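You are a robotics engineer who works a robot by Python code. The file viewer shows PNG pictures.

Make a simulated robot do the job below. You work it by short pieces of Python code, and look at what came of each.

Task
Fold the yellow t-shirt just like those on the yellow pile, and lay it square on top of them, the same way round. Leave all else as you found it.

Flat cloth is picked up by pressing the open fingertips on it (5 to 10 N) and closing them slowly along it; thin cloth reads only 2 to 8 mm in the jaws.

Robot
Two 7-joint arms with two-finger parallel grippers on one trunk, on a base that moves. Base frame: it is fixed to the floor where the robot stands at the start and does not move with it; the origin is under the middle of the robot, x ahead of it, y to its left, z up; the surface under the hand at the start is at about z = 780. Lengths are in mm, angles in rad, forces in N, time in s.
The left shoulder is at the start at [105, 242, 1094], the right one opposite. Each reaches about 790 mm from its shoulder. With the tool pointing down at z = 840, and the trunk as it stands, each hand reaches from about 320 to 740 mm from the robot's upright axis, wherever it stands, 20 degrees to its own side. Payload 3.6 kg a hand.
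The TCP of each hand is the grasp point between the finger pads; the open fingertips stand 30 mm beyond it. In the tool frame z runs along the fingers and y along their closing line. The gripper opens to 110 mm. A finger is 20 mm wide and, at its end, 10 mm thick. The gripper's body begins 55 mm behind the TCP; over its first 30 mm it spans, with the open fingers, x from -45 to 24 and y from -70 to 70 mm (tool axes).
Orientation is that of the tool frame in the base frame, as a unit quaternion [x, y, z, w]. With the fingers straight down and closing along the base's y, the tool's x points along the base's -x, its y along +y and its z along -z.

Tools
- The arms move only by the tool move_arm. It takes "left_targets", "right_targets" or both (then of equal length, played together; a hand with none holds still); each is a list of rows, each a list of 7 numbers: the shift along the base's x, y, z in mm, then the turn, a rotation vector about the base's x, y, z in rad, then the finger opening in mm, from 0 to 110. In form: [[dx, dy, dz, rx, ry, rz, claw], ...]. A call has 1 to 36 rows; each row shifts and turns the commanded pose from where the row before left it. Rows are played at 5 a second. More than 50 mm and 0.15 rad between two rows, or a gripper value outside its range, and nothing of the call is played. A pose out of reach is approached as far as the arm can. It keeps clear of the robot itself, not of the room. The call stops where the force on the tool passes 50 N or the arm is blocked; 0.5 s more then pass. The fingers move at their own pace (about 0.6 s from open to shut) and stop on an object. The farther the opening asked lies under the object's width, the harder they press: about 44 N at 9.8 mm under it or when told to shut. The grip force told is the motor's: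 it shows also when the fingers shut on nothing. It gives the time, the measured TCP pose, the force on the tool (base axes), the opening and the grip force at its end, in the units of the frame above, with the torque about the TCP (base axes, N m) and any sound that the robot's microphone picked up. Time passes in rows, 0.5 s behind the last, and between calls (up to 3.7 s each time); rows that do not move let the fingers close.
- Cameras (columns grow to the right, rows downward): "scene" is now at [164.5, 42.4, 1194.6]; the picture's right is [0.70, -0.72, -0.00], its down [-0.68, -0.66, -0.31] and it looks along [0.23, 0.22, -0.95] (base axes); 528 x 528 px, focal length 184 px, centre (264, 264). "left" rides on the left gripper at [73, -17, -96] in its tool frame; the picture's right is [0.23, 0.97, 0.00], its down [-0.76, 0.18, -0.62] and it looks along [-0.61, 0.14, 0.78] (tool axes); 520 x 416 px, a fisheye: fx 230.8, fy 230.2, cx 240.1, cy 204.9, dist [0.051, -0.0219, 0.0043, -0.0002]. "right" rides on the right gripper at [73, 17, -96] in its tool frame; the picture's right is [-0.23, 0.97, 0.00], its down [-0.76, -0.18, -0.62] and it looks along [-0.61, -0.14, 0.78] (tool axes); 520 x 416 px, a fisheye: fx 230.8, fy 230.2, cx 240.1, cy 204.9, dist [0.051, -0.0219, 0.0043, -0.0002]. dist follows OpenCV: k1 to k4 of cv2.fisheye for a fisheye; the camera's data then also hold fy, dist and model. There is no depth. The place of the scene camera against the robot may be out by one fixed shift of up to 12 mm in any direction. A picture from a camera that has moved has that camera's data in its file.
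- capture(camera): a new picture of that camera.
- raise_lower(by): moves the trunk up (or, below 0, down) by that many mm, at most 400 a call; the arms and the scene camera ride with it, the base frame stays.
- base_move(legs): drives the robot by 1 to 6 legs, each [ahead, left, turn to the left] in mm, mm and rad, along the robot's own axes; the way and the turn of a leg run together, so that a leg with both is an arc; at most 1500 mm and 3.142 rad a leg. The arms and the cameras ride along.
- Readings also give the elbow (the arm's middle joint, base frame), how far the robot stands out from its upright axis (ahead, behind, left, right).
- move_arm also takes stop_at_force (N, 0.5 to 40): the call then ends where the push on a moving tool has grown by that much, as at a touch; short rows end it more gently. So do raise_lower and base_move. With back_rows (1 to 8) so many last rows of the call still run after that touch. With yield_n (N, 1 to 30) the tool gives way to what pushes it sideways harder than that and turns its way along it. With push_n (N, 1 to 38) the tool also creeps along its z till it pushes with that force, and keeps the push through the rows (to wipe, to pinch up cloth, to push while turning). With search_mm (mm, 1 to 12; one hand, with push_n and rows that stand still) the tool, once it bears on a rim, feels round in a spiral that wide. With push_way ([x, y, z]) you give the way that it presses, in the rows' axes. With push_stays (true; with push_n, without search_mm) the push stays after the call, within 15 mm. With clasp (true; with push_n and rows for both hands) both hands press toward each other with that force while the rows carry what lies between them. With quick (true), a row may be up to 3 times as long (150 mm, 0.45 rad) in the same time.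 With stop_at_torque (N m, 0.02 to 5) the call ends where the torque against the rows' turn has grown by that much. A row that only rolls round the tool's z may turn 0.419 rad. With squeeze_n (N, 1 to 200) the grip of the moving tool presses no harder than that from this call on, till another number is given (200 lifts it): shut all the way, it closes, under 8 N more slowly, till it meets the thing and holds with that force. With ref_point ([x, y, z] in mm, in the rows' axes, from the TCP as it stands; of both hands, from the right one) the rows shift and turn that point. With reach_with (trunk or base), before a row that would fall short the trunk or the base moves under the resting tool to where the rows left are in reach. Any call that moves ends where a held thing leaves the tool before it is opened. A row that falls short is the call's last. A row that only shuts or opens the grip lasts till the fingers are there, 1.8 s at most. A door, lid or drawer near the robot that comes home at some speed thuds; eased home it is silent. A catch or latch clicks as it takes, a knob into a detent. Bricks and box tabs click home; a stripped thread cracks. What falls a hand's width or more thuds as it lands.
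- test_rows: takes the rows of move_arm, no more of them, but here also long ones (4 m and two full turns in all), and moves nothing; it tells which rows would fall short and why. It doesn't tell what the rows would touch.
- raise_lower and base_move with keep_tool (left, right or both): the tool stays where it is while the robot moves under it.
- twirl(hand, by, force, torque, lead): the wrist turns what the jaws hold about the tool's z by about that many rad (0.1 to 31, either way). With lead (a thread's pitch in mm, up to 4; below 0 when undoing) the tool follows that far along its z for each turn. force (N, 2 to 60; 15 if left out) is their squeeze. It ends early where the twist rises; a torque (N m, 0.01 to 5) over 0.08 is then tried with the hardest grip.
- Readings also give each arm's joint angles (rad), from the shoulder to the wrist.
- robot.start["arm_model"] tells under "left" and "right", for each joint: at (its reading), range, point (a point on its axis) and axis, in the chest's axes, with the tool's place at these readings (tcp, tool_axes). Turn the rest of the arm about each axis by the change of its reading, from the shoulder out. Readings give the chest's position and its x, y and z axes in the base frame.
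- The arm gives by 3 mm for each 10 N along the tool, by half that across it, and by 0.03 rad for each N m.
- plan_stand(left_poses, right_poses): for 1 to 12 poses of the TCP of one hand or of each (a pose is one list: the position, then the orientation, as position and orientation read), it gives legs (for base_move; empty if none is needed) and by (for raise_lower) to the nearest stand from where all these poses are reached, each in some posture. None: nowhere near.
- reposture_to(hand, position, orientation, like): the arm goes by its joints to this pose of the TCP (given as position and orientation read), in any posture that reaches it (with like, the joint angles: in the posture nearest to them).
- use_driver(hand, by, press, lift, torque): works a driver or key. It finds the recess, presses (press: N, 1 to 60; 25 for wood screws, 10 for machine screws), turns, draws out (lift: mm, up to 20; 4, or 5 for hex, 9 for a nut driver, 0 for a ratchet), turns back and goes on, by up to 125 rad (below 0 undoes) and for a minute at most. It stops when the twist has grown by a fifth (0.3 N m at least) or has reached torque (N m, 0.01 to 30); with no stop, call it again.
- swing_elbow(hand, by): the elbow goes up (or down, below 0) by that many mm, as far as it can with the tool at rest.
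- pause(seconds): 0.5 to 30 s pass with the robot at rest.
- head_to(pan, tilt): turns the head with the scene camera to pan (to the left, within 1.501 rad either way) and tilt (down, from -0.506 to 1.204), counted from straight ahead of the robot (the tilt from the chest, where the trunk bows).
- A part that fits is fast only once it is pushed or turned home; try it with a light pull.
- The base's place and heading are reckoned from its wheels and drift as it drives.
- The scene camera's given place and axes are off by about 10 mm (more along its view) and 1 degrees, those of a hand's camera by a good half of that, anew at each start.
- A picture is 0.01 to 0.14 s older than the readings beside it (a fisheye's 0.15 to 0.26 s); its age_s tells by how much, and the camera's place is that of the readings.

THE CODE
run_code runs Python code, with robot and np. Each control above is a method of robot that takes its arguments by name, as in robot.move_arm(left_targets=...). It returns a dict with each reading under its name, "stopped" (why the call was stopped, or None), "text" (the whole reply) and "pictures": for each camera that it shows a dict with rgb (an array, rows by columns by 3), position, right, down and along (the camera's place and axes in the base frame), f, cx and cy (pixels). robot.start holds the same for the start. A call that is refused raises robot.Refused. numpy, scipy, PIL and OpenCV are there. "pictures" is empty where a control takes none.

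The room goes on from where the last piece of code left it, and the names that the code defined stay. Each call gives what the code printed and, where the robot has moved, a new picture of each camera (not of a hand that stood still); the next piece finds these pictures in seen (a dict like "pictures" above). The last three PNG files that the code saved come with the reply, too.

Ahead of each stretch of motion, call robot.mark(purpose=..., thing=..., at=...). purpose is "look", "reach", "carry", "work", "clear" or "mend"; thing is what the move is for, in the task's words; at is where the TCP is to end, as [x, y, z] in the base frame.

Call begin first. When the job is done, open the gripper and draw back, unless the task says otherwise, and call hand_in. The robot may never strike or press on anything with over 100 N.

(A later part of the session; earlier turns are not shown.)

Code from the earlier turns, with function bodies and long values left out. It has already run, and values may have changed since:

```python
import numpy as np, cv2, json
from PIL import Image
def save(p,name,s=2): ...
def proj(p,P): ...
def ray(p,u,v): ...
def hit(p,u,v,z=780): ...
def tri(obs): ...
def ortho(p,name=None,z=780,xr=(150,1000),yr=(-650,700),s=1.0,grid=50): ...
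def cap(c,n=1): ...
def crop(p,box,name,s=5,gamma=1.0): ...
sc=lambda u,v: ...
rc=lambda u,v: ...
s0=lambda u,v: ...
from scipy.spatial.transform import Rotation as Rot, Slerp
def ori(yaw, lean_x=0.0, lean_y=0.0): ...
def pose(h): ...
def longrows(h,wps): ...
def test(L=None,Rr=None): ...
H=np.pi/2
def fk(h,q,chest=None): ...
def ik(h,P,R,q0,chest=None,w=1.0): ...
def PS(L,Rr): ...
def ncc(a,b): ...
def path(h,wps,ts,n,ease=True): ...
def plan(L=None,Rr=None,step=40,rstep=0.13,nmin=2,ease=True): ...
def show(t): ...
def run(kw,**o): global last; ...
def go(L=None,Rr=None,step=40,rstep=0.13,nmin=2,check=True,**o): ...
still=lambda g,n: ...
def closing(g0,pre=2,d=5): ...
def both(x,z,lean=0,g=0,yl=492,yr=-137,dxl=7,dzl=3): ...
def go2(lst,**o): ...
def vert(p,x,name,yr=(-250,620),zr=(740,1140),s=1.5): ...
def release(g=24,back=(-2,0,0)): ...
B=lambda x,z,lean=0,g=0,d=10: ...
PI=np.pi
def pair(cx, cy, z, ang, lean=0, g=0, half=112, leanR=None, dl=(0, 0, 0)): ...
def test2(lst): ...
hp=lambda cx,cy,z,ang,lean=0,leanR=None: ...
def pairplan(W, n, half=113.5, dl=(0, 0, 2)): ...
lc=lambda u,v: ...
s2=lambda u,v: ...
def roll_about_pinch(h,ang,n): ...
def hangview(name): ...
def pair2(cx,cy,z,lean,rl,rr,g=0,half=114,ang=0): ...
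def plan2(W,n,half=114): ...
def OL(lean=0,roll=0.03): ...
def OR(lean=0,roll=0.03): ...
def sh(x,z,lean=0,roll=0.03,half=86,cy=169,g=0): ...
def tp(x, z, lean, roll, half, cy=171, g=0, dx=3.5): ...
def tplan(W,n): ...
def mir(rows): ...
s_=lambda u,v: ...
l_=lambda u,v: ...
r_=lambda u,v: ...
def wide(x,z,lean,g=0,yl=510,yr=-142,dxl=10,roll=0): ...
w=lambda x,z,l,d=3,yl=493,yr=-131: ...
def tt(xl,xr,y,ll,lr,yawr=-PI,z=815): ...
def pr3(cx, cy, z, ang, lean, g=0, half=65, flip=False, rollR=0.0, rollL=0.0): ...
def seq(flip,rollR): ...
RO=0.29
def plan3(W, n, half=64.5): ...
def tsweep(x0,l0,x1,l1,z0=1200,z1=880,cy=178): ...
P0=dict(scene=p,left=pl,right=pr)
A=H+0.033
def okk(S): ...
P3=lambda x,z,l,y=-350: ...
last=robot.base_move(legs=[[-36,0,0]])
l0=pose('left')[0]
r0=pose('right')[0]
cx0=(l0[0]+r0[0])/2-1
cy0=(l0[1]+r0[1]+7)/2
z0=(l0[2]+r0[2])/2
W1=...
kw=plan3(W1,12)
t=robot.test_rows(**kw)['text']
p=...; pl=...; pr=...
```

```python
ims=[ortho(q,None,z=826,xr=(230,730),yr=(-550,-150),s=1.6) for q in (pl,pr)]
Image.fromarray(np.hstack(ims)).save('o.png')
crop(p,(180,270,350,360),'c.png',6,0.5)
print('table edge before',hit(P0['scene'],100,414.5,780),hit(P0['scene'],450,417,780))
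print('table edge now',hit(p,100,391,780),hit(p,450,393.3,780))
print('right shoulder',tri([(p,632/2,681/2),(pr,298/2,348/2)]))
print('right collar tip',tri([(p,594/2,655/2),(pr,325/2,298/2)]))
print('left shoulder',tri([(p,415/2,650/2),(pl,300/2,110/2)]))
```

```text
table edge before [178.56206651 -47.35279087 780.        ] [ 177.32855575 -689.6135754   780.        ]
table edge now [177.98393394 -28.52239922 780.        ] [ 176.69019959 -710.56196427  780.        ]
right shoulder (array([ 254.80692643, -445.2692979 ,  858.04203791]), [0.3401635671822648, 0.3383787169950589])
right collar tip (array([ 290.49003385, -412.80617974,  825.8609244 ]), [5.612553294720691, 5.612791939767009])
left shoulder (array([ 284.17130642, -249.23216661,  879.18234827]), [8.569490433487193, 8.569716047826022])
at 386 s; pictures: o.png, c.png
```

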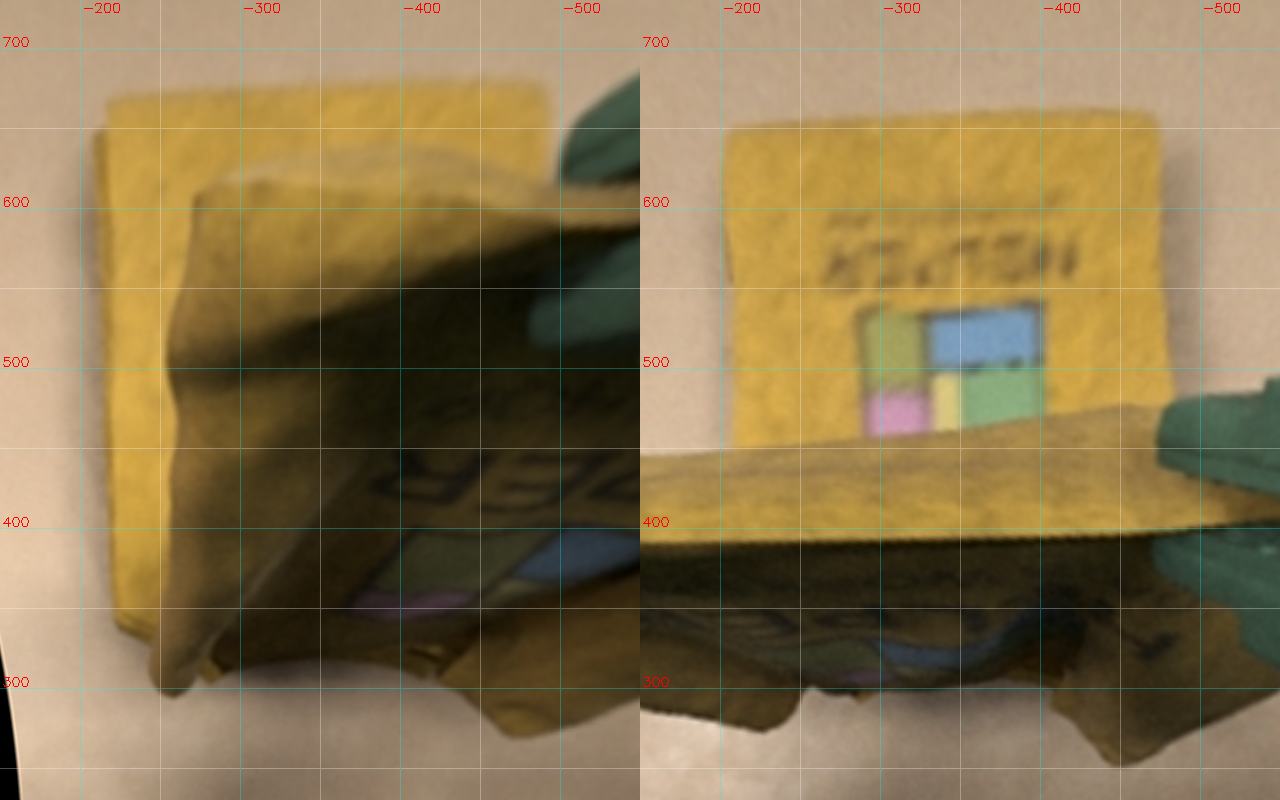

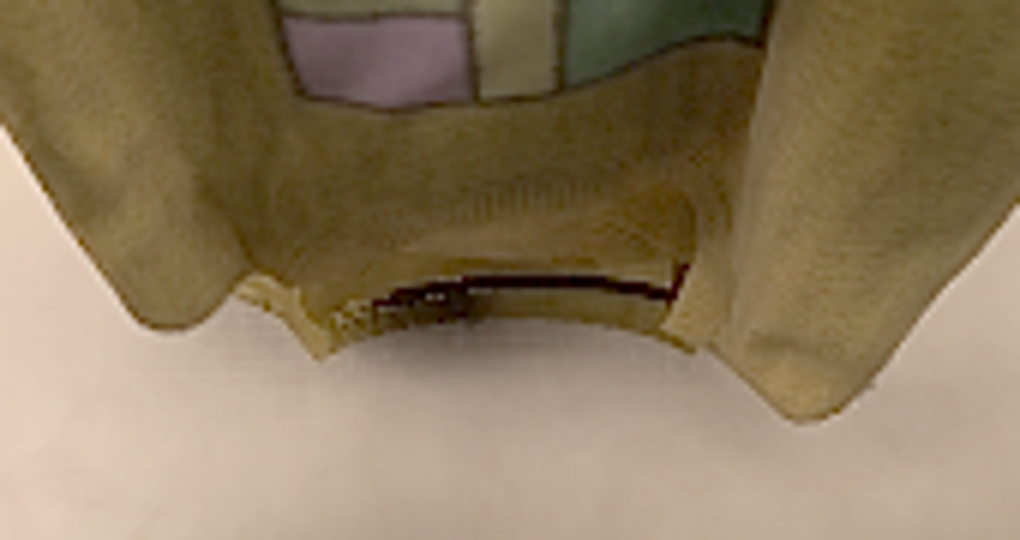

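```python
W2=[(308,-355,1201.5,A,-0.45,0,RO),(323,-354.6,1176,A,-0.44,0,RO),(400,-352,1100,A,-0.35,0,RO),(485,-349.5,1018,A,-0.24,0,RO)]
kw=plan3(W2,16)
t=robot.test_rows(**kw)['text']; print(t)
if 'every row' in t:
    robot.mark(purpose='carry',thing='yellow t-shirt, lay it on the yellow pile',at=[644,-279,884])
    run(kw)
    p=cap('scene',3); crop(p,(150,130,380,360),'c.png',4.5,0.7)
    pl=cap('left',2); pr=cap('right',2); save(pl,'l.png',2); save(pr,'r.png',2)
```

```text
every row is in reach
t 389.8 stopped: None
left [483.1, -284.7, 1018.4] F [-0.5, -1.2, -0.6] open 6.7 grip 15.1 q [2.114, 0.407, -1.581, 1.773, 2.248, -1.927, 0.443]
right [488.0, -421.2, 1016.8] F [-0.4, 1.2, 0.5] open 6.7 grip 14.4 q [2.019, 0.597, -1.501, 1.857, -1.965, 1.611, -0.826]
  * left joints allow a turn about the tool's z of: [4.014, -3.316]
  * right joints allow a turn about the tool's z of: [4.363, -2.094]
at 390 s; pictures: scene, right, left, c.png, l.png, r.png
```

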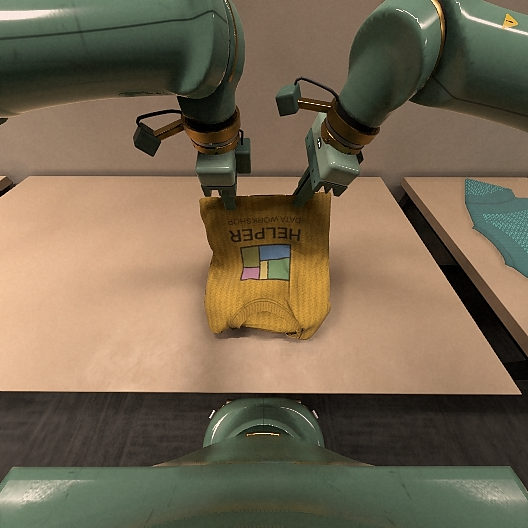

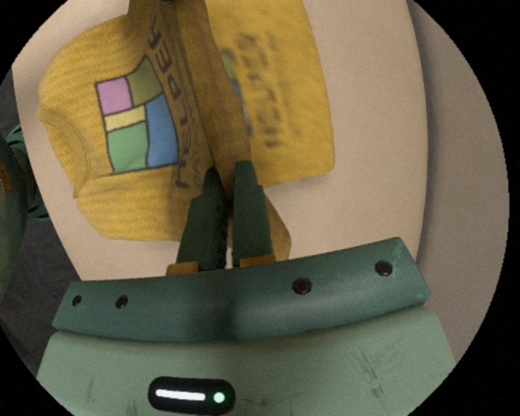

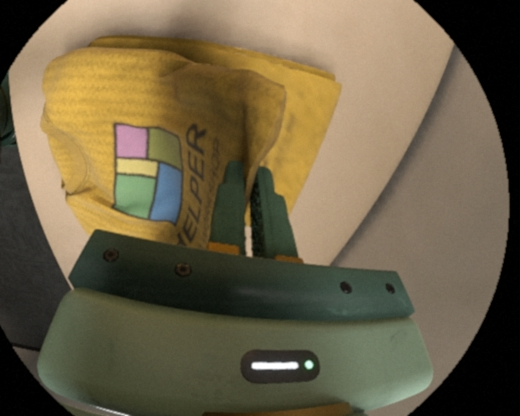

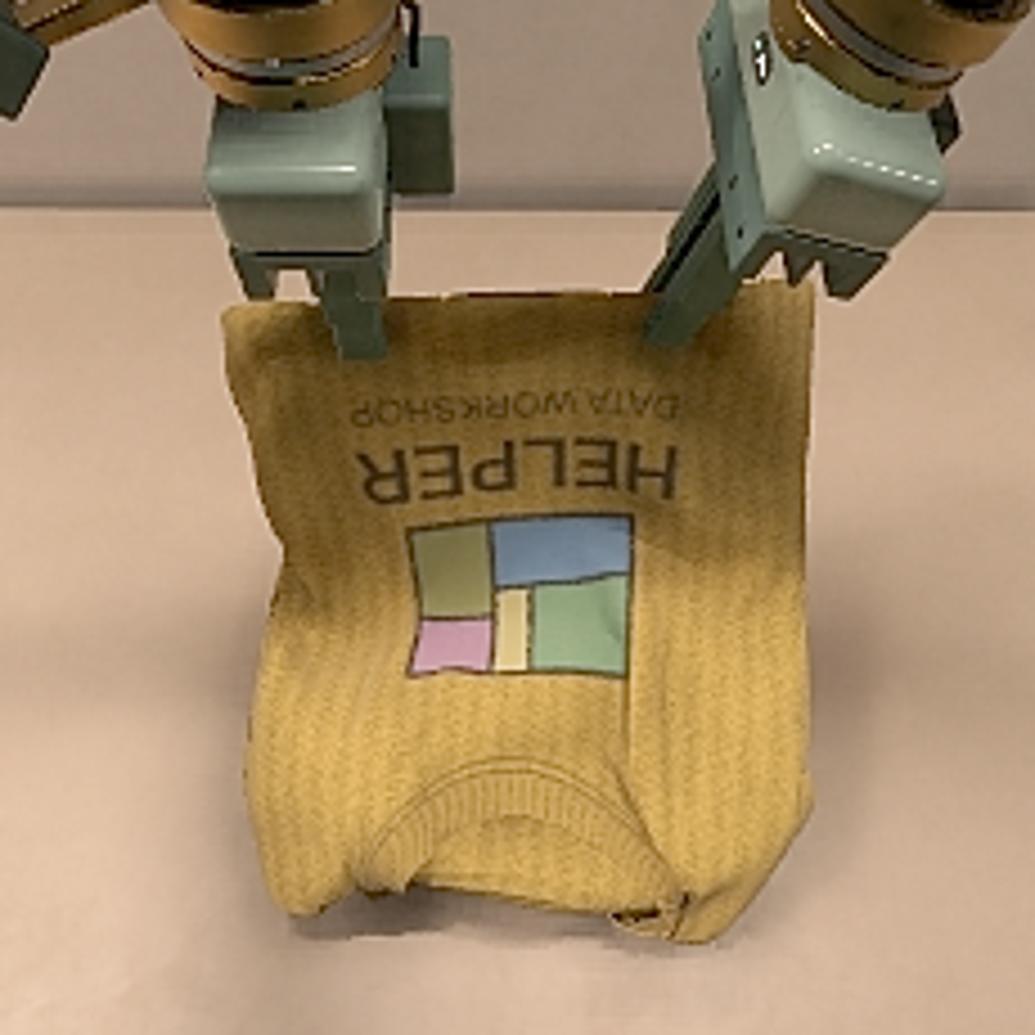

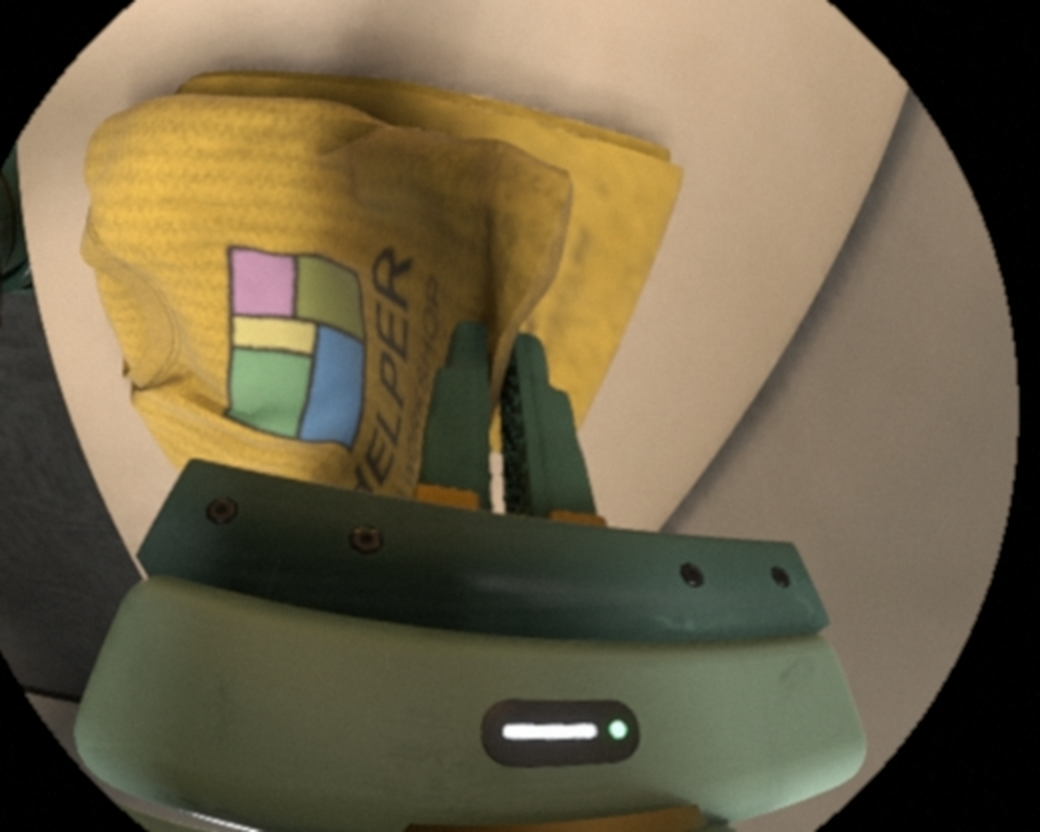

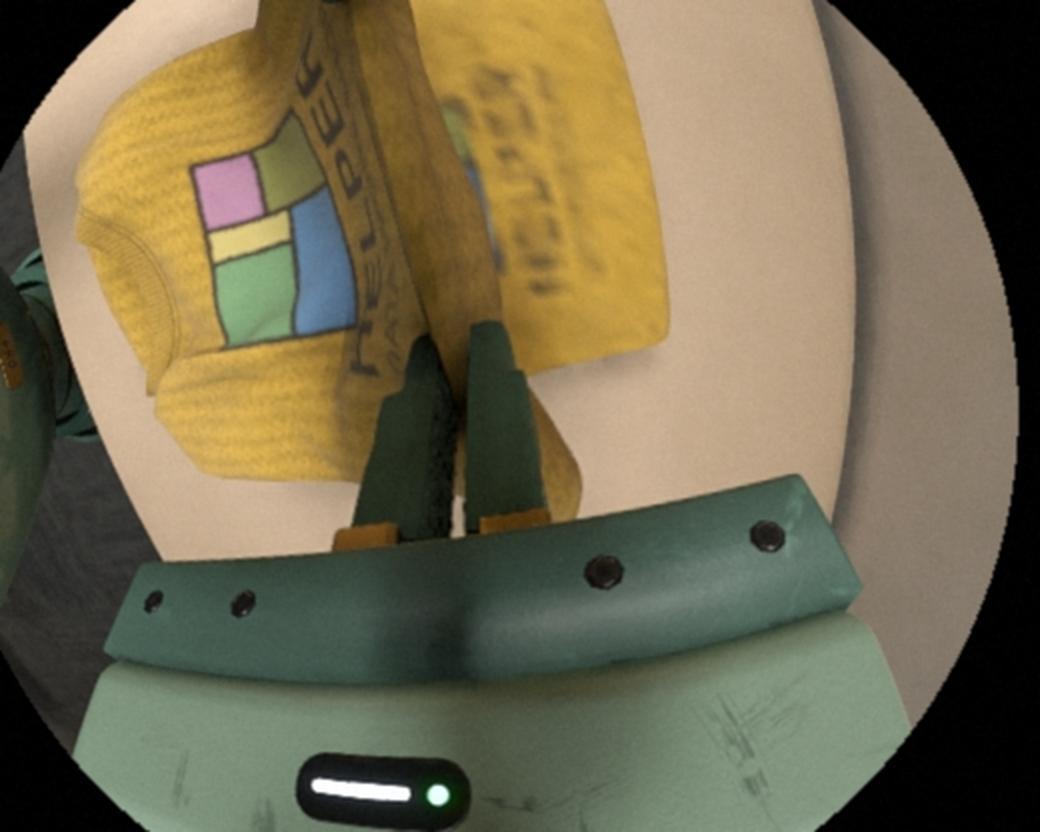

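```python
ims=[ortho(q,None,z=842,xr=(220,720),yr=(-530,-170),s=1.3) for q in (p,pl,pr)]
Image.fromarray(np.hstack(ims)).save('o.png')
# logo top corners
print('logo pink corner',tri([(p,150+411/4.5,130+676/4.5),(pl,229/2,248/2),(pr,191/2,167/2)]))
print('logo green corner',tri([(p,150+629/4.5,130+674/4.5),(pl,226/2,414/2),(pr,226/2,347/2)]))
print('logo olive corner',tri([(p,150+408/4.5,130+528/4.5),(pl,358/2,272/2),(pr,294/2,112/2)]))
print('logo blue corner',tri([(p,150+634/4.5,130+515/4.5),(pl,353/2,446/2),(pr,357/2,327/2)]))
```

```text
logo pink corner (array([ 379.07093414, -302.08813903,  873.40000503]), [4.9988392277775615, 9.55564038900792, 5.559444343743028])
logo green corner (array([ 375.57216972, -405.05928683,  883.27369143]), [5.502449118838205, 9.001914392094422, 4.410642927249722])
logo olive corner (array([ 446.70413146, -298.38100041,  902.67430635]), [4.589196453338546, 9.118656655457162, 5.741878470575745])
logo blue corner (array([ 454.27903959, -409.55592392,  904.83527745]), [4.096303627487896, 9.621696103583709, 6.422328296190093])
at 390 s; pictures: o.png
```

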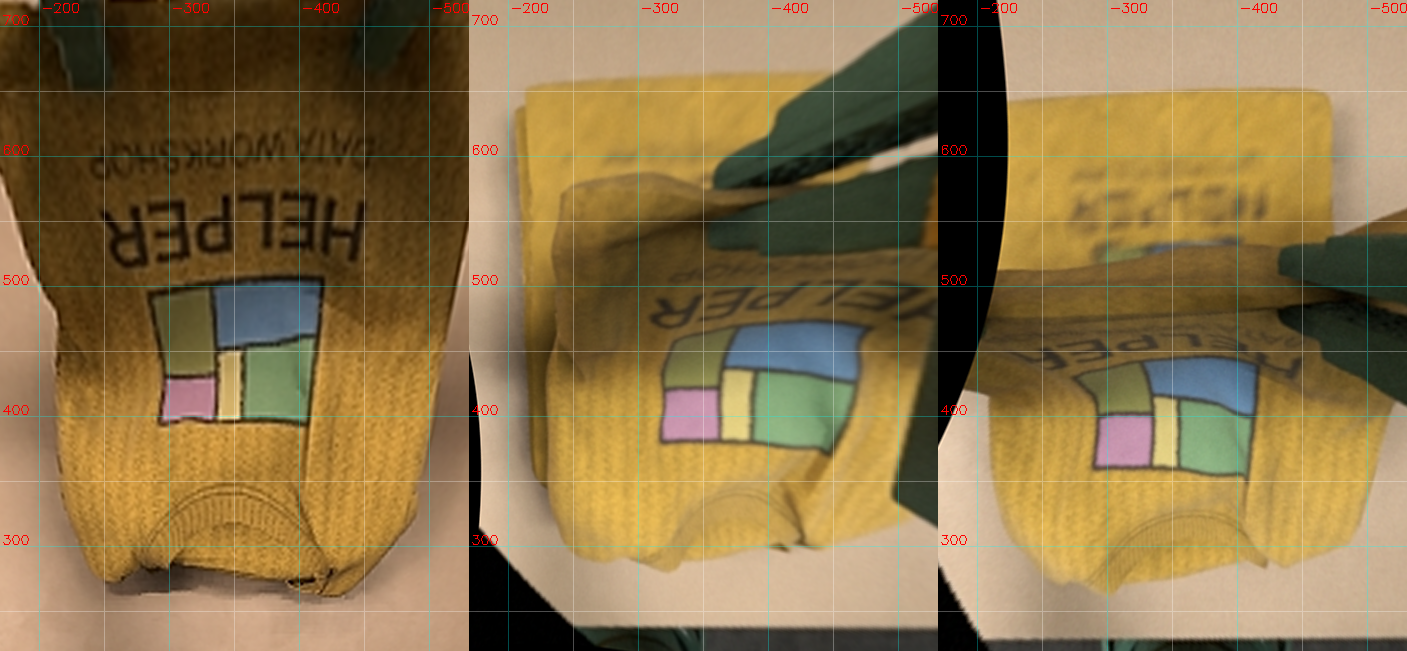

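```python
W3=[(485,-349.5,1018,A,-0.24,0,RO),(560,-346,968,A,-0.15,0,RO),(618,-343.5,918,A,-0.07,0,RO),(645,-342,890,A,-0.04,0,RO)]
kw=plan3(W3,16)
t=robot.test_rows(**kw)['text']; print(t)
if 'every row' in t:
    run(kw)
    p=cap('scene',3); crop(p,(170,170,360,360),'c.png',5.5,0.7)
    pl=cap('left',2); pr=cap('right',2)
    ims=[ortho(q,None,z=848,xr=(220,720),yr=(-530,-170),s=1.3) for q in (p,pl,pr)]
    Image.fromarray(np.hstack(ims)).save('o.png')
```

```text
every row is in reach
t 393.6 stopped: None
left [642.5, -278.0, 890.0] F [-0.8, -0.8, 0.0] open 6.7 grip 15.1 q [1.772, -0.024, -1.497, 0.567, 2.059, -1.876, -0.353]
right [646.8, -413.8, 889.0] F [-1.4, 0.2, 1.2] open 7.0 grip 15.9 q [1.791, 0.119, -1.614, 0.684, -1.796, 1.606, -1.553]
  * left joints allow a turn about the tool's z of: [2.618, -3.491]
  * right joints allow a turn about the tool's z of: [4.538, -1.396]
at 394 s; pictures: scene, right, left, c.png, o.png
```

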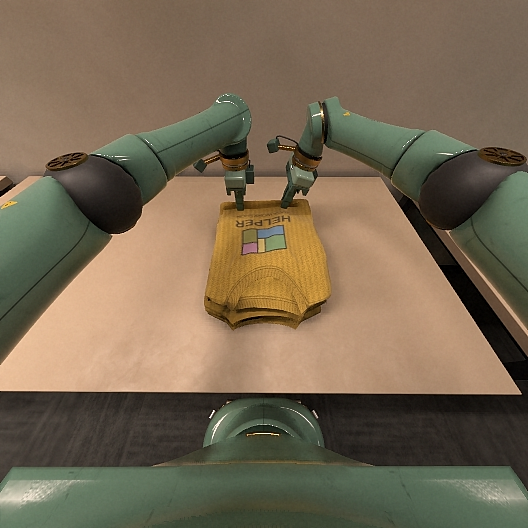

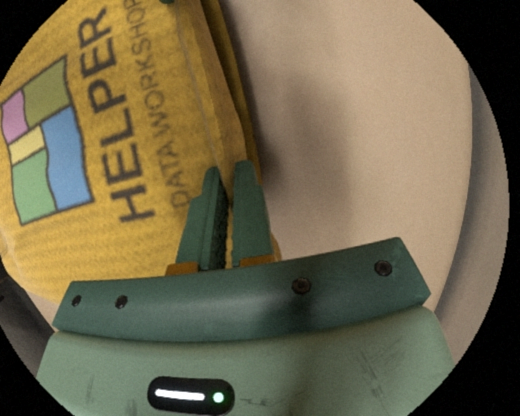

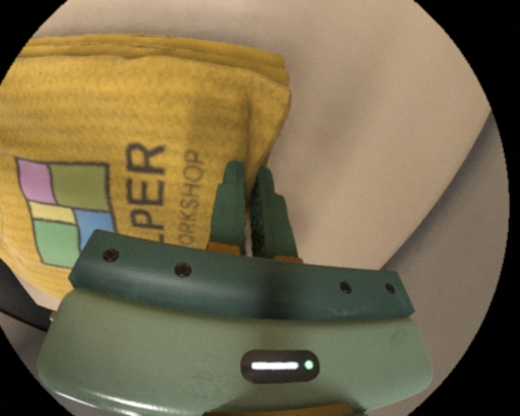

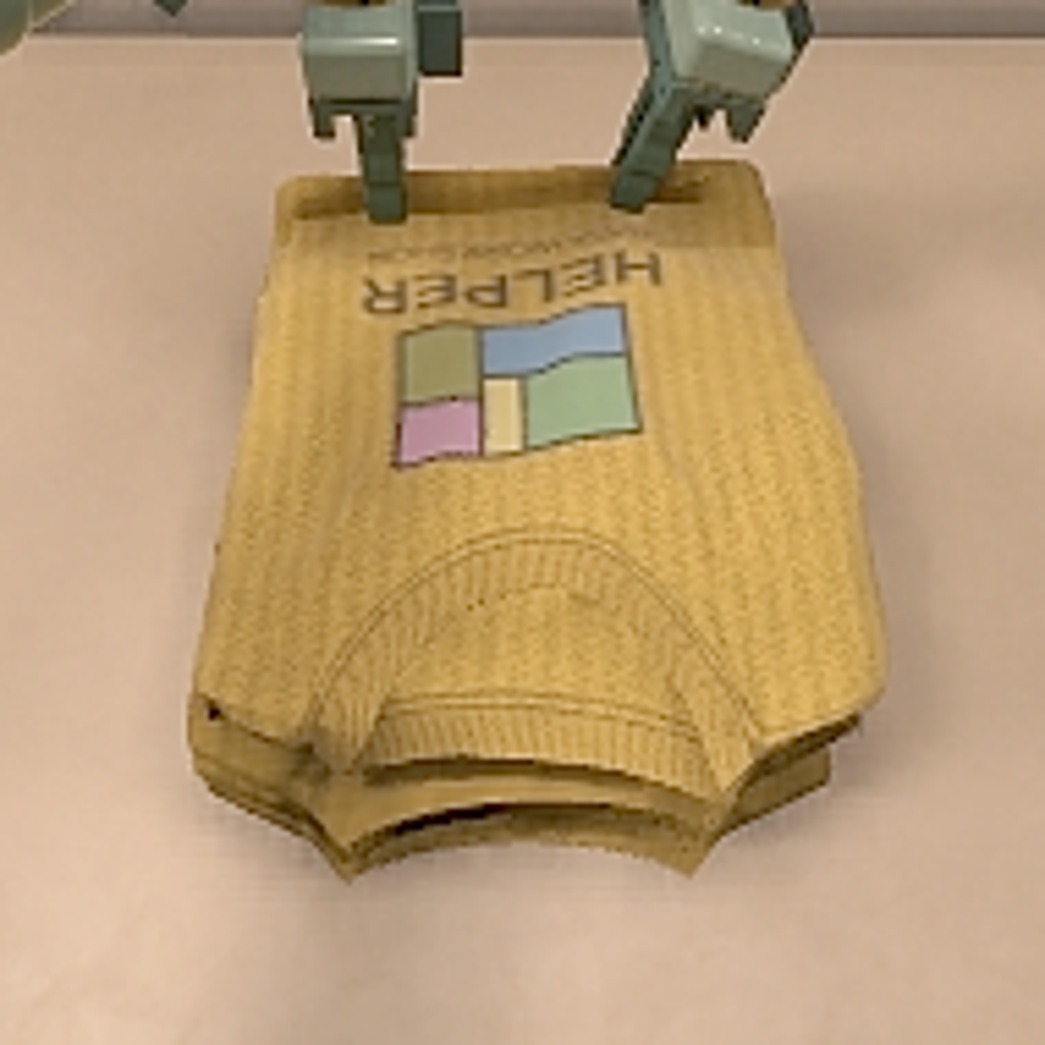

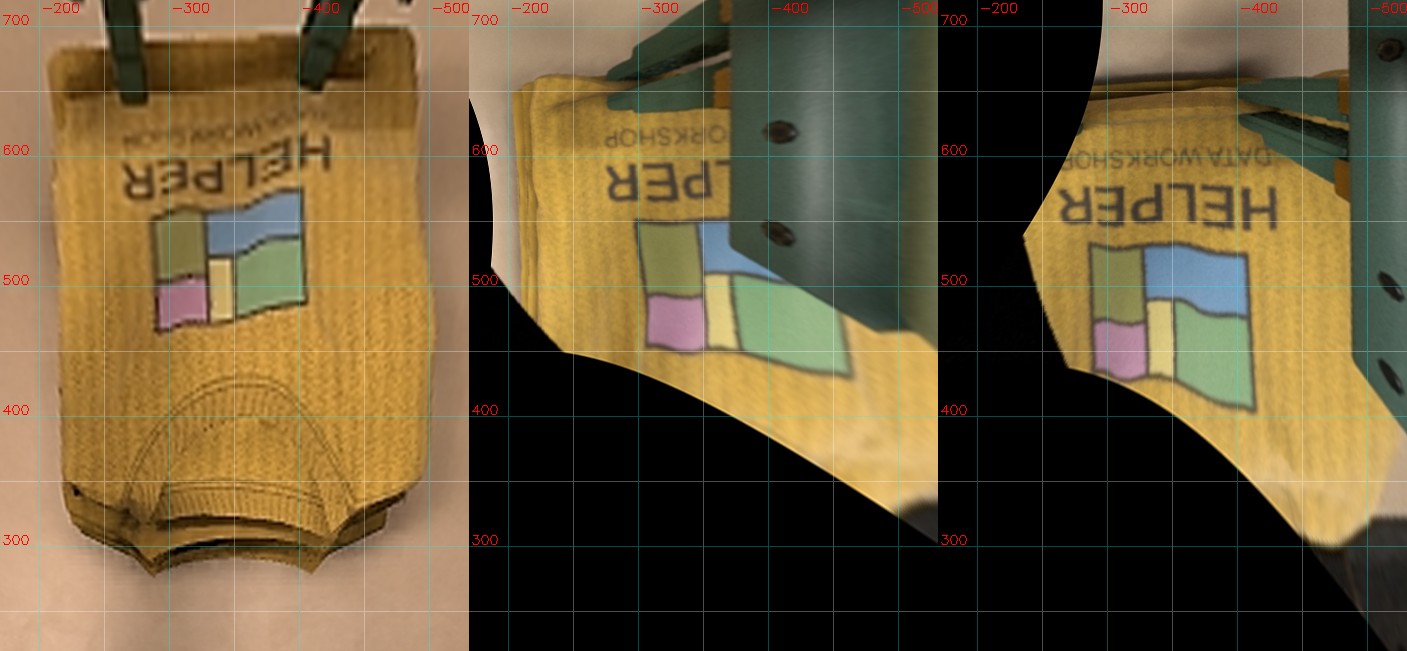

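```python
save(pl,'l.png',2); save(pr,'r.png',2)
S=lambda u,v:(p,170+u/5.5,170+v/5.5)
print('pink',tri([S(394,467),(pl,17,158),(pr,0,110)][:2]))
print('olive',tri([S(402,334),(pl,107,164),(pr,65,57)]))
print('blue',tri([S(622,304),(pr,90,203)]))
print('green',tri([S(638,431),(pl,42,266),(pr,22,224)]))
```

```text
pink (array([ 462.06068968, -296.84008028,  853.63752812]), [5.402319321910698, 5.4024858999985845])
olive (array([ 546.06253436, -292.59440341,  855.12219653]), [3.4788355059960856, 7.435264797469975, 6.303778416841282])
blue (array([ 544.13147427, -400.50354509,  874.78408918]), [1.5927606991785366, 1.5928791263824518])
green (array([ 465.90831239, -404.86232577,  879.8896677 ]), [6.69028513484597, 7.811610930743263, 3.796424274584364])
at 394 s; pictures: l.png, r.png
```

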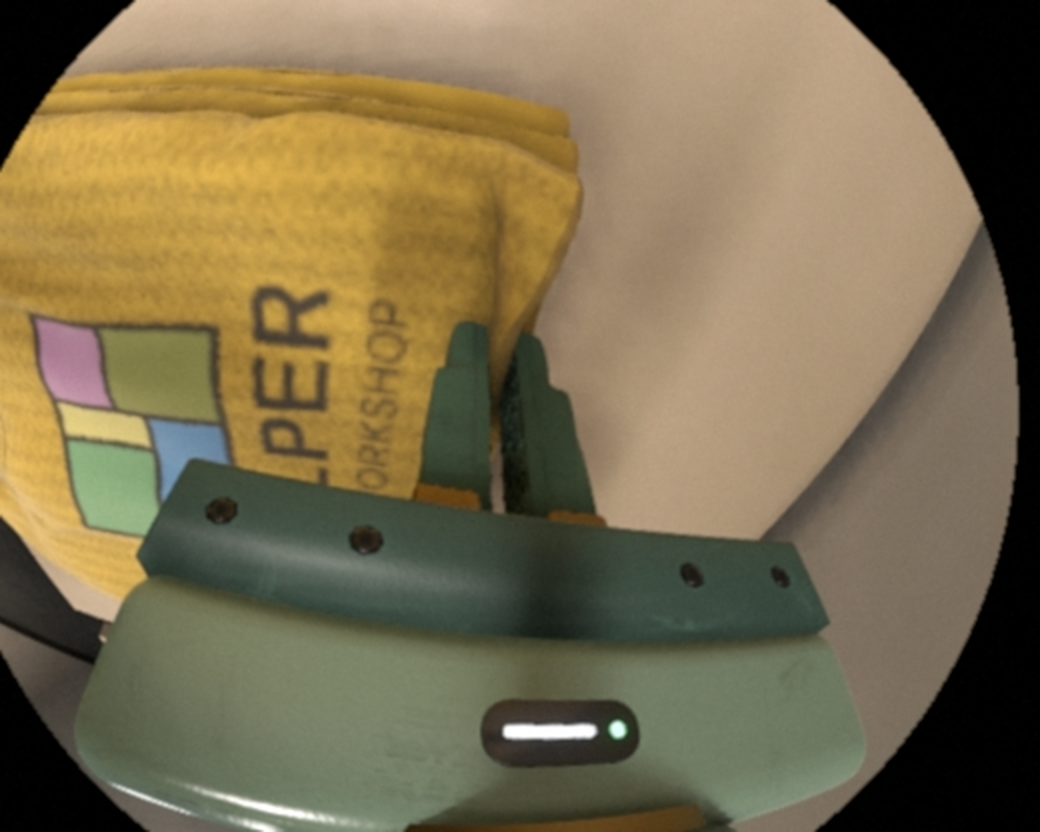

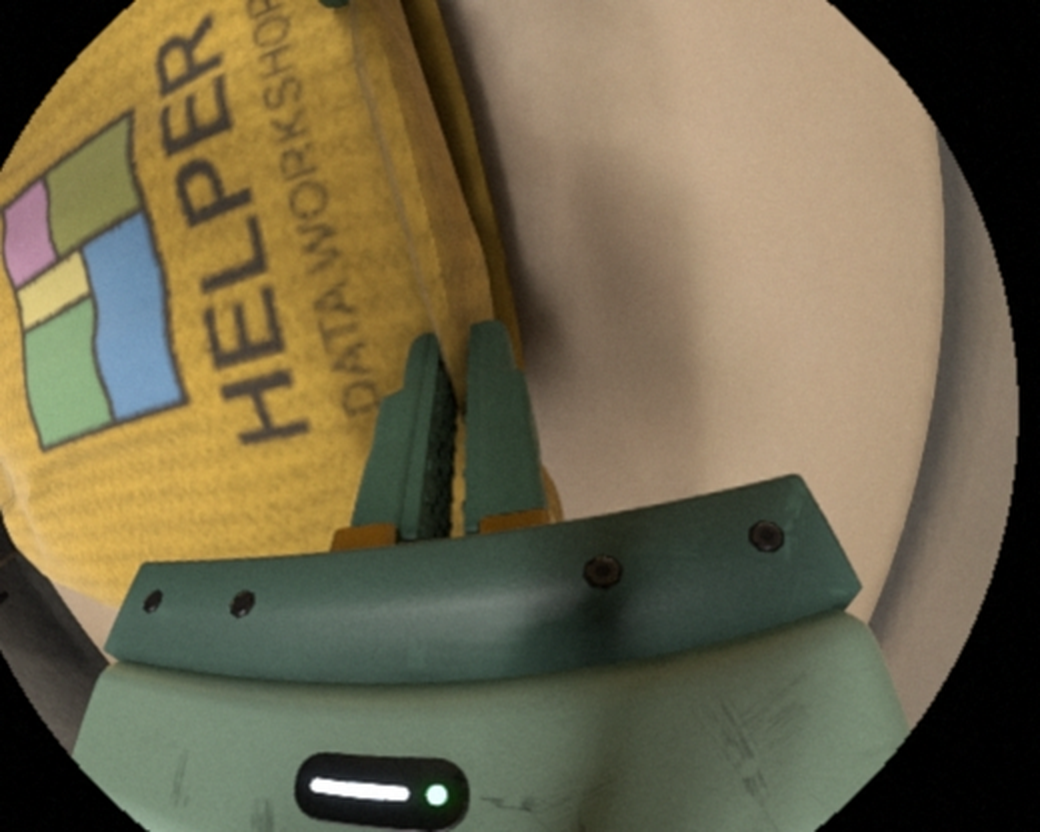

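```python
robot.mark(purpose='clear',thing='yellow t-shirt on the yellow pile',at=[590,-200,1000])
rows=[[0,0,0,0,0,0,30],[1,0,10,0,0,0,30],[1,0,20,0,0,0,30]]
print(robot.test_rows(left_targets=rows,right_targets=rows)['text'][:300])
run(dict(left_targets=rows,right_targets=rows))
go([((625,-255,960),ori(-H,-0.15),45),((570,-190,1000),ori(-H,-0.2),60)],[((625,-450,960),Rot.from_rotvec([0.2,0,0])*ori(-H,-0.15),45),((560,-580,1000),ori(-H,-0.2),60)],step=35)
p=cap('scene',3); crop(p,(170,170,360,360),'c.png',5.5,0.7)
pl=cap('left',2); pr=cap('right',2); save(pl,'l.png',2); save(pr,'r.png',2)
```

```text
every row is in reach
t 395.2 stopped: None
left [645.2, -277.4, 919.3] F [-0.4, 0.2, -0.2] open 29.6 grip 0.0 q [1.817, -0.044, -1.468, 0.522, 2.094, -1.946, -0.344]
right [649.9, -412.8, 918.8] F [-0.2, 0.0, 0.5] open 30.0 grip 0.1 q [1.845, 0.101, -1.621, 0.651, -1.787, 1.665, -1.587]
  * left joints allow a turn about the tool's z of: [2.618, -3.491]
  * right joints allow a turn about the tool's z of: [4.538, -1.396]
t 397.1 stopped: None
left [569.8, -190.0, 1000.0] F [-0.2, 0.1, -0.5] open 60.7 grip 0.1 q [1.958, 0.538, -1.494, 1.492, 2.173, -1.972, 0.03]
right [559.4, -580.8, 1000.6] F [-0.2, -0.1, 0.8] open 61.0 grip 0.0 q [2.152, 0.73, -1.77, 1.588, -2.007, 1.758, -1.269]
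  * left joints allow a turn about the tool's z of: [3.491, -3.491]
  * right joints allow a turn about the tool's z of: [4.712, -1.745]
at 397 s; pictures: scene, right, left, c.png, l.png, r.png
```

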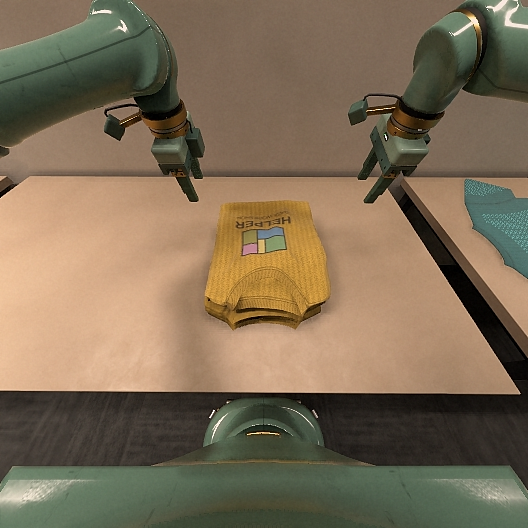

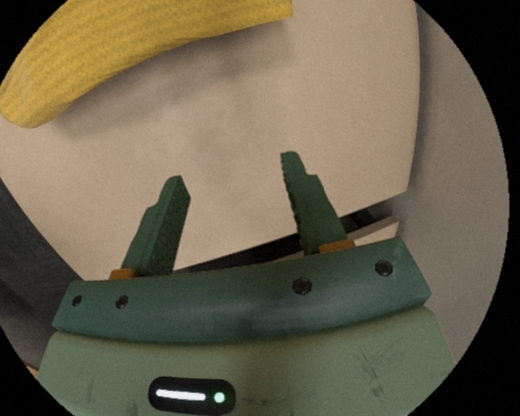

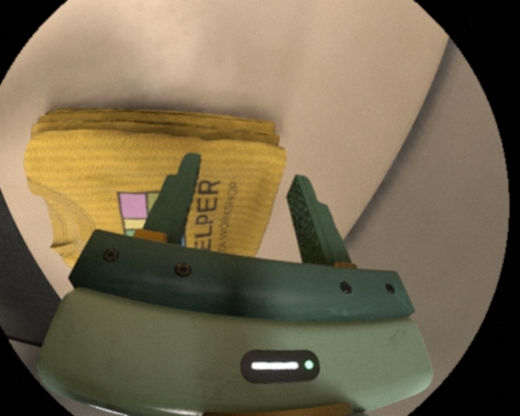

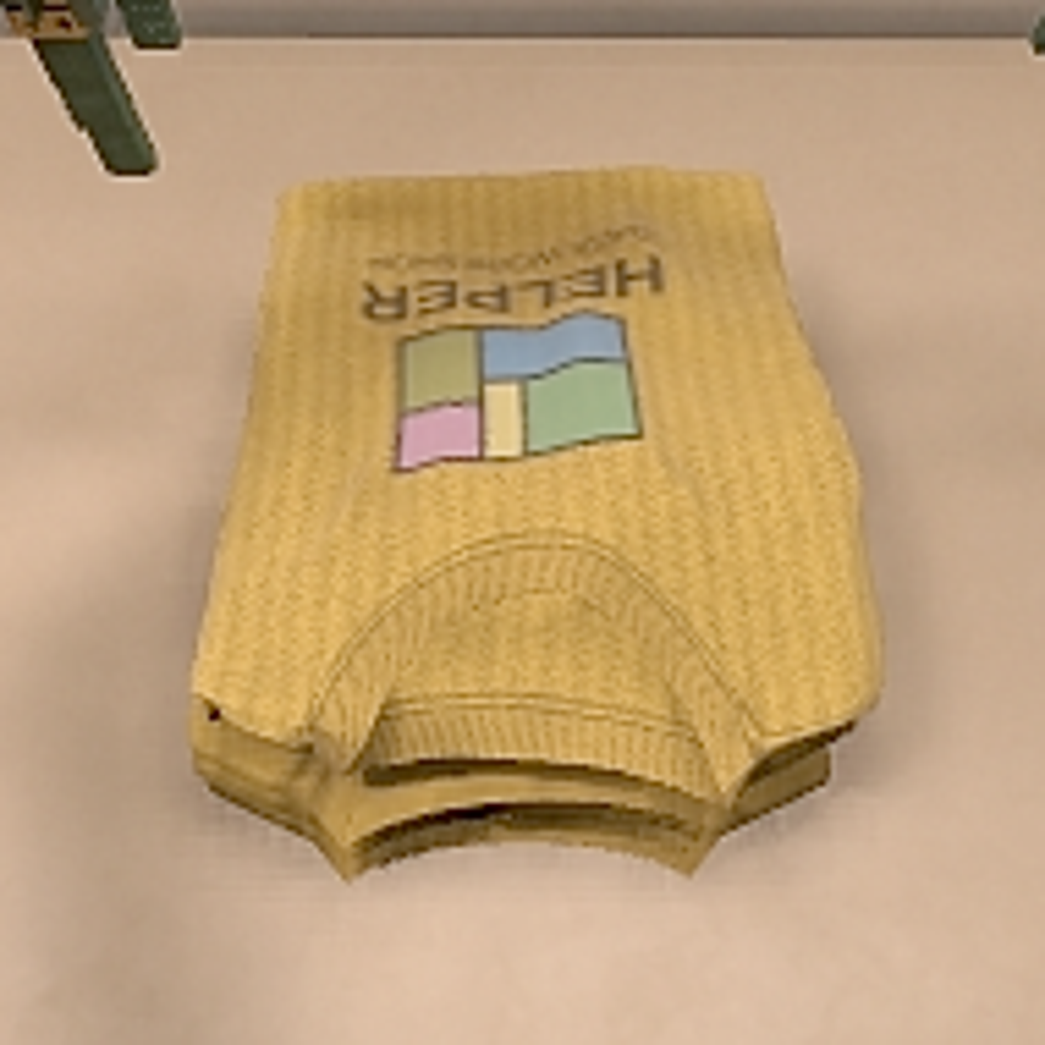

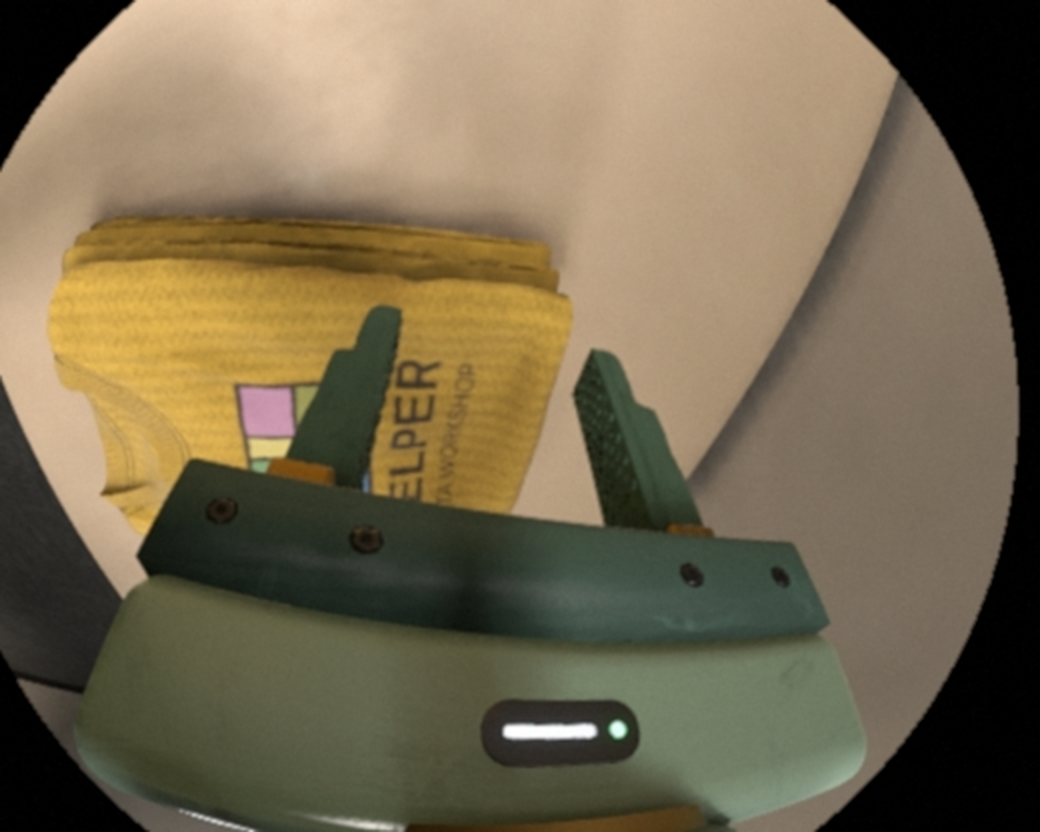

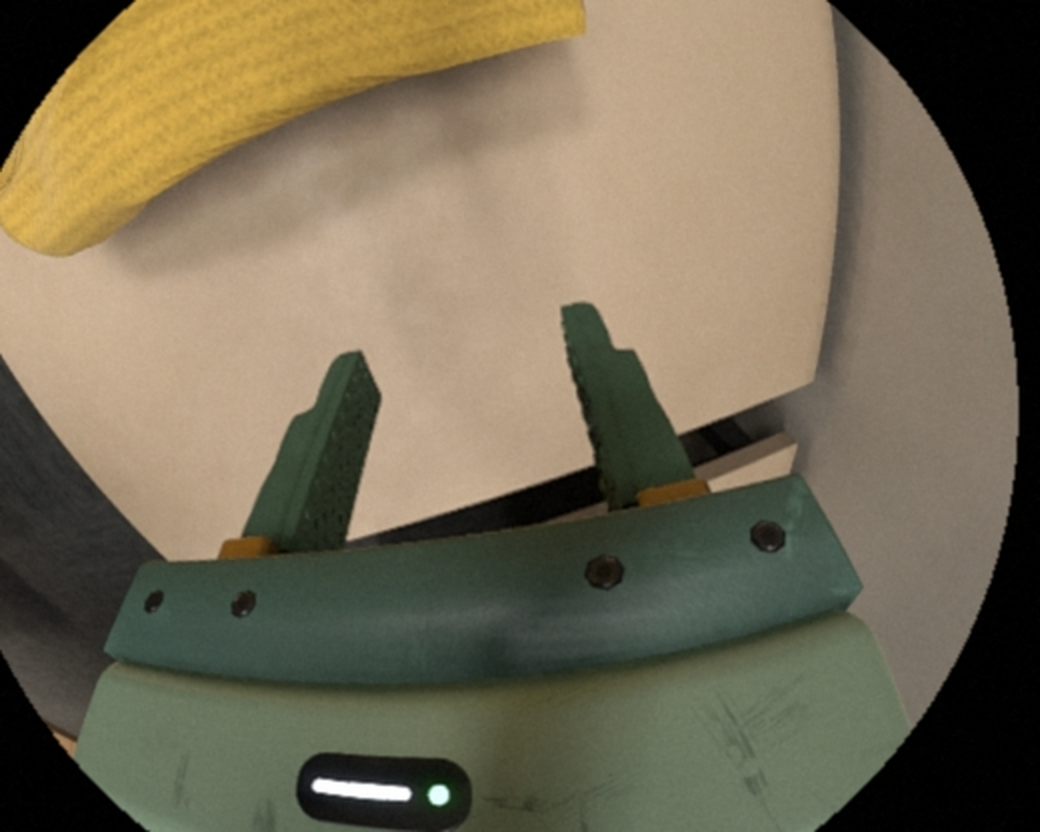

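```python
p=cap('scene',6)
ims=[ortho(q,None,z=852,xr=(250,720),yr=(-530,-170),s=1.3) for q in (p,pl,pr)]
Image.fromarray(np.hstack(ims)).save('o.png')
crop(p,(195,280,340,340),'c.png',8,0.55)
S=lambda u,v:(p,170+u/5.5,170+v/5.5)
print('far R corner',tri([S(760,176),(pr,583/2,33/2)]))
print('far L corner',tri([S(285,190),(pl,568/2,298/2)]))
print('R shoulder',tri([S(878,705),(pr,30/2,246/2)]))
print('R collar tip',tri([S(723,793),(pl,100/2,494/2)]))
print('pink',tri([S(394,472),(pl,234/2,386/2)]))
```

```text
far R corner (array([ 661.65880315, -484.94980657,  863.1118281 ]), [0.5115949460032275, 0.5107262935767157])
far L corner (array([ 659.34924975, -216.55951895,  857.13360604]), [2.0175284778456577, 2.0179403412117227])
R shoulder (array([ 341.26179034, -485.79729411,  856.91055731]), [1.9151635281414405, 1.9148965122956358])
R collar tip (array([ 315.02034444, -431.47808176,  845.2205377 ]), [6.611472233553898, 6.611218765800601])
pink (array([ 461.05607716, -296.67338727,  855.83321268]), [6.655548921741427, 6.65509591371875])
at 397 s; pictures: o.png, c.png
```

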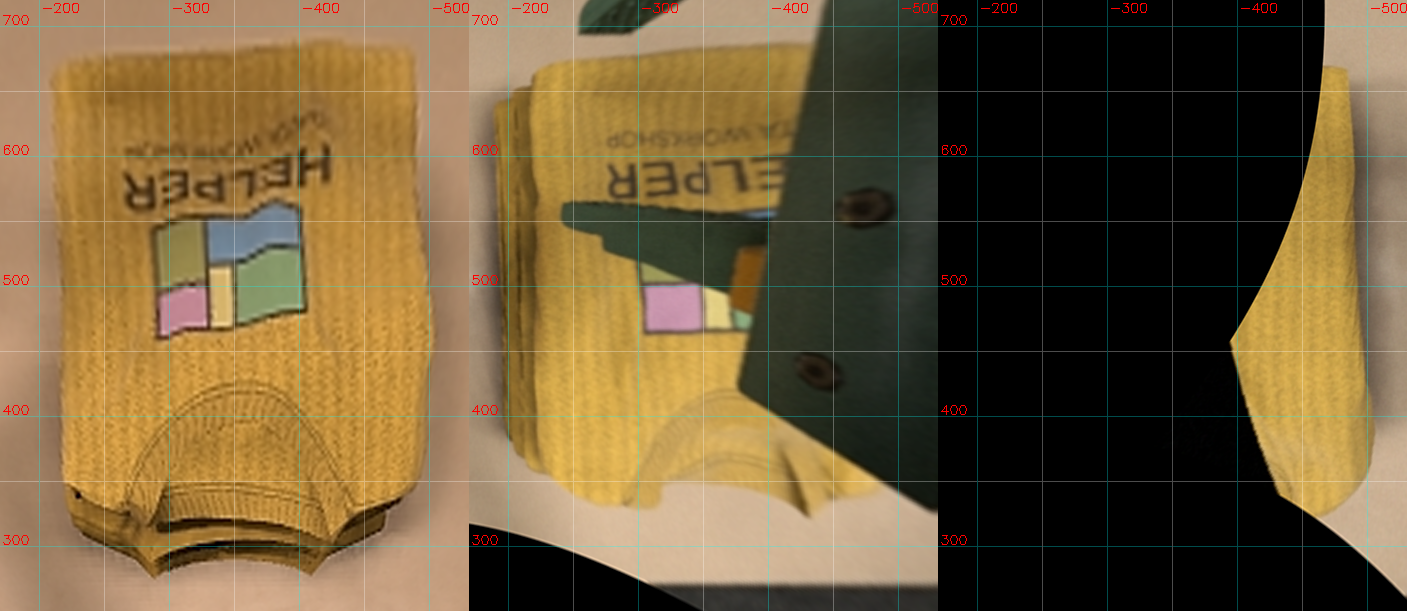

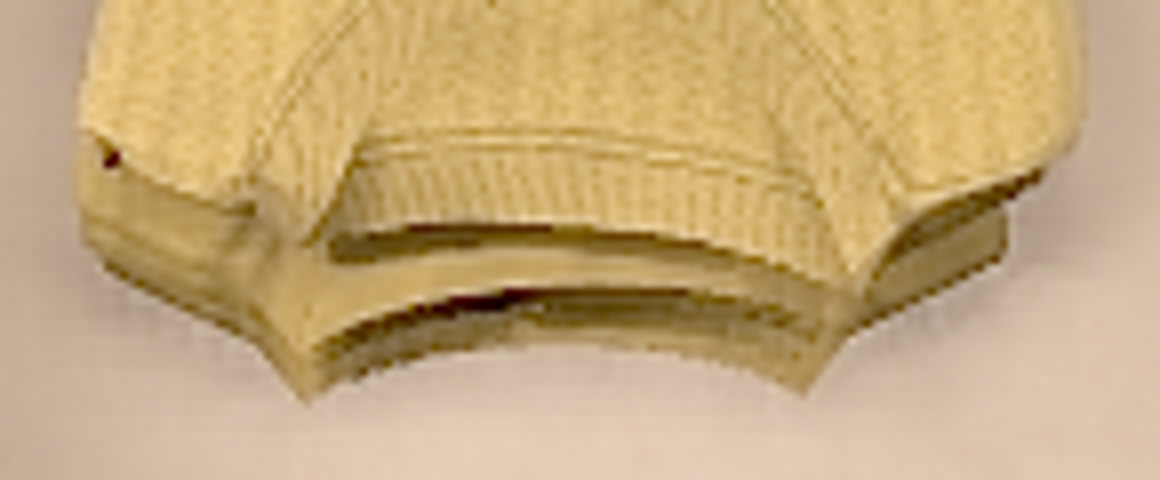

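```python
Q=Rot.from_rotvec([0.62,0,0])*ori(-PI,0)
print(Q.apply([0,0,1]), np.array([430,-640,850])+Q.apply([73,17,-96]))
Rr=[((500,-640,950),Rot.from_rotvec([0.25,0,0])*ori(-2.4,-0.1),60),((430,-640,850),Q,60)]
print(test(None,Rr))
robot.mark(purpose='look',thing='right side of the folded yellow t-shirt',at=[430,-640,850])
go(None,Rr,step=30)
pr=cap('right',6); save(pr,'r.png',2)
def persp(q,eye_dir,name,f=700,wh=(1200,600)):
    d=np.array(eye_dir,float); d/=np.linalg.norm(d); r=np.cross(d,[0,0,1]); r/=np.linalg.norm(r); dn=np.cross(d,r)
    U,V=np.meshgrid(np.arange(wh[0])-wh[0]/2,np.arange(wh[1])-wh[1]/2)
    X=np.array(q['position'])+ (d*f+U[...,None]*r+V[...,None]*dn)
    uv=proj(q,X).astype(np.float32)
    im=cv2.remap(np.asarray(q['rgb']).astype(np.uint8),uv[...,0],uv[...,1],cv2.INTER_CUBIC)
    Image.fromarray((255*(im/255.)**0.7).astype(np.uint8)).save(name)
persp(pr,np.array([490,-480,840])-np.array(pr['position']),'c.png')
```

```text
[ 6.16297582e-33  5.81035161e-01 -8.13878457e-01] [ 503.         -709.61530917  918.25473411]
every row is in reach
t 400.6 stopped: None
left [569.6, -190.3, 1000.2] F [-0.4, 0.1, -0.6] open 60.7 grip 0.1 q [1.958, 0.538, -1.494, 1.491, 2.173, -1.972, 0.03]
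right [430.4, -640.1, 850.2] F [-0.5, -0.4, 0.7] open 61.0 grip 0.1 q [1.555, 1.288, -1.555, 1.857, -1.468, 1.272, 0.028]
  * right joints allow a turn about the tool's z of: [2.967, -2.967]
at 401 s; pictures: scene, right, r.png, c.png
```

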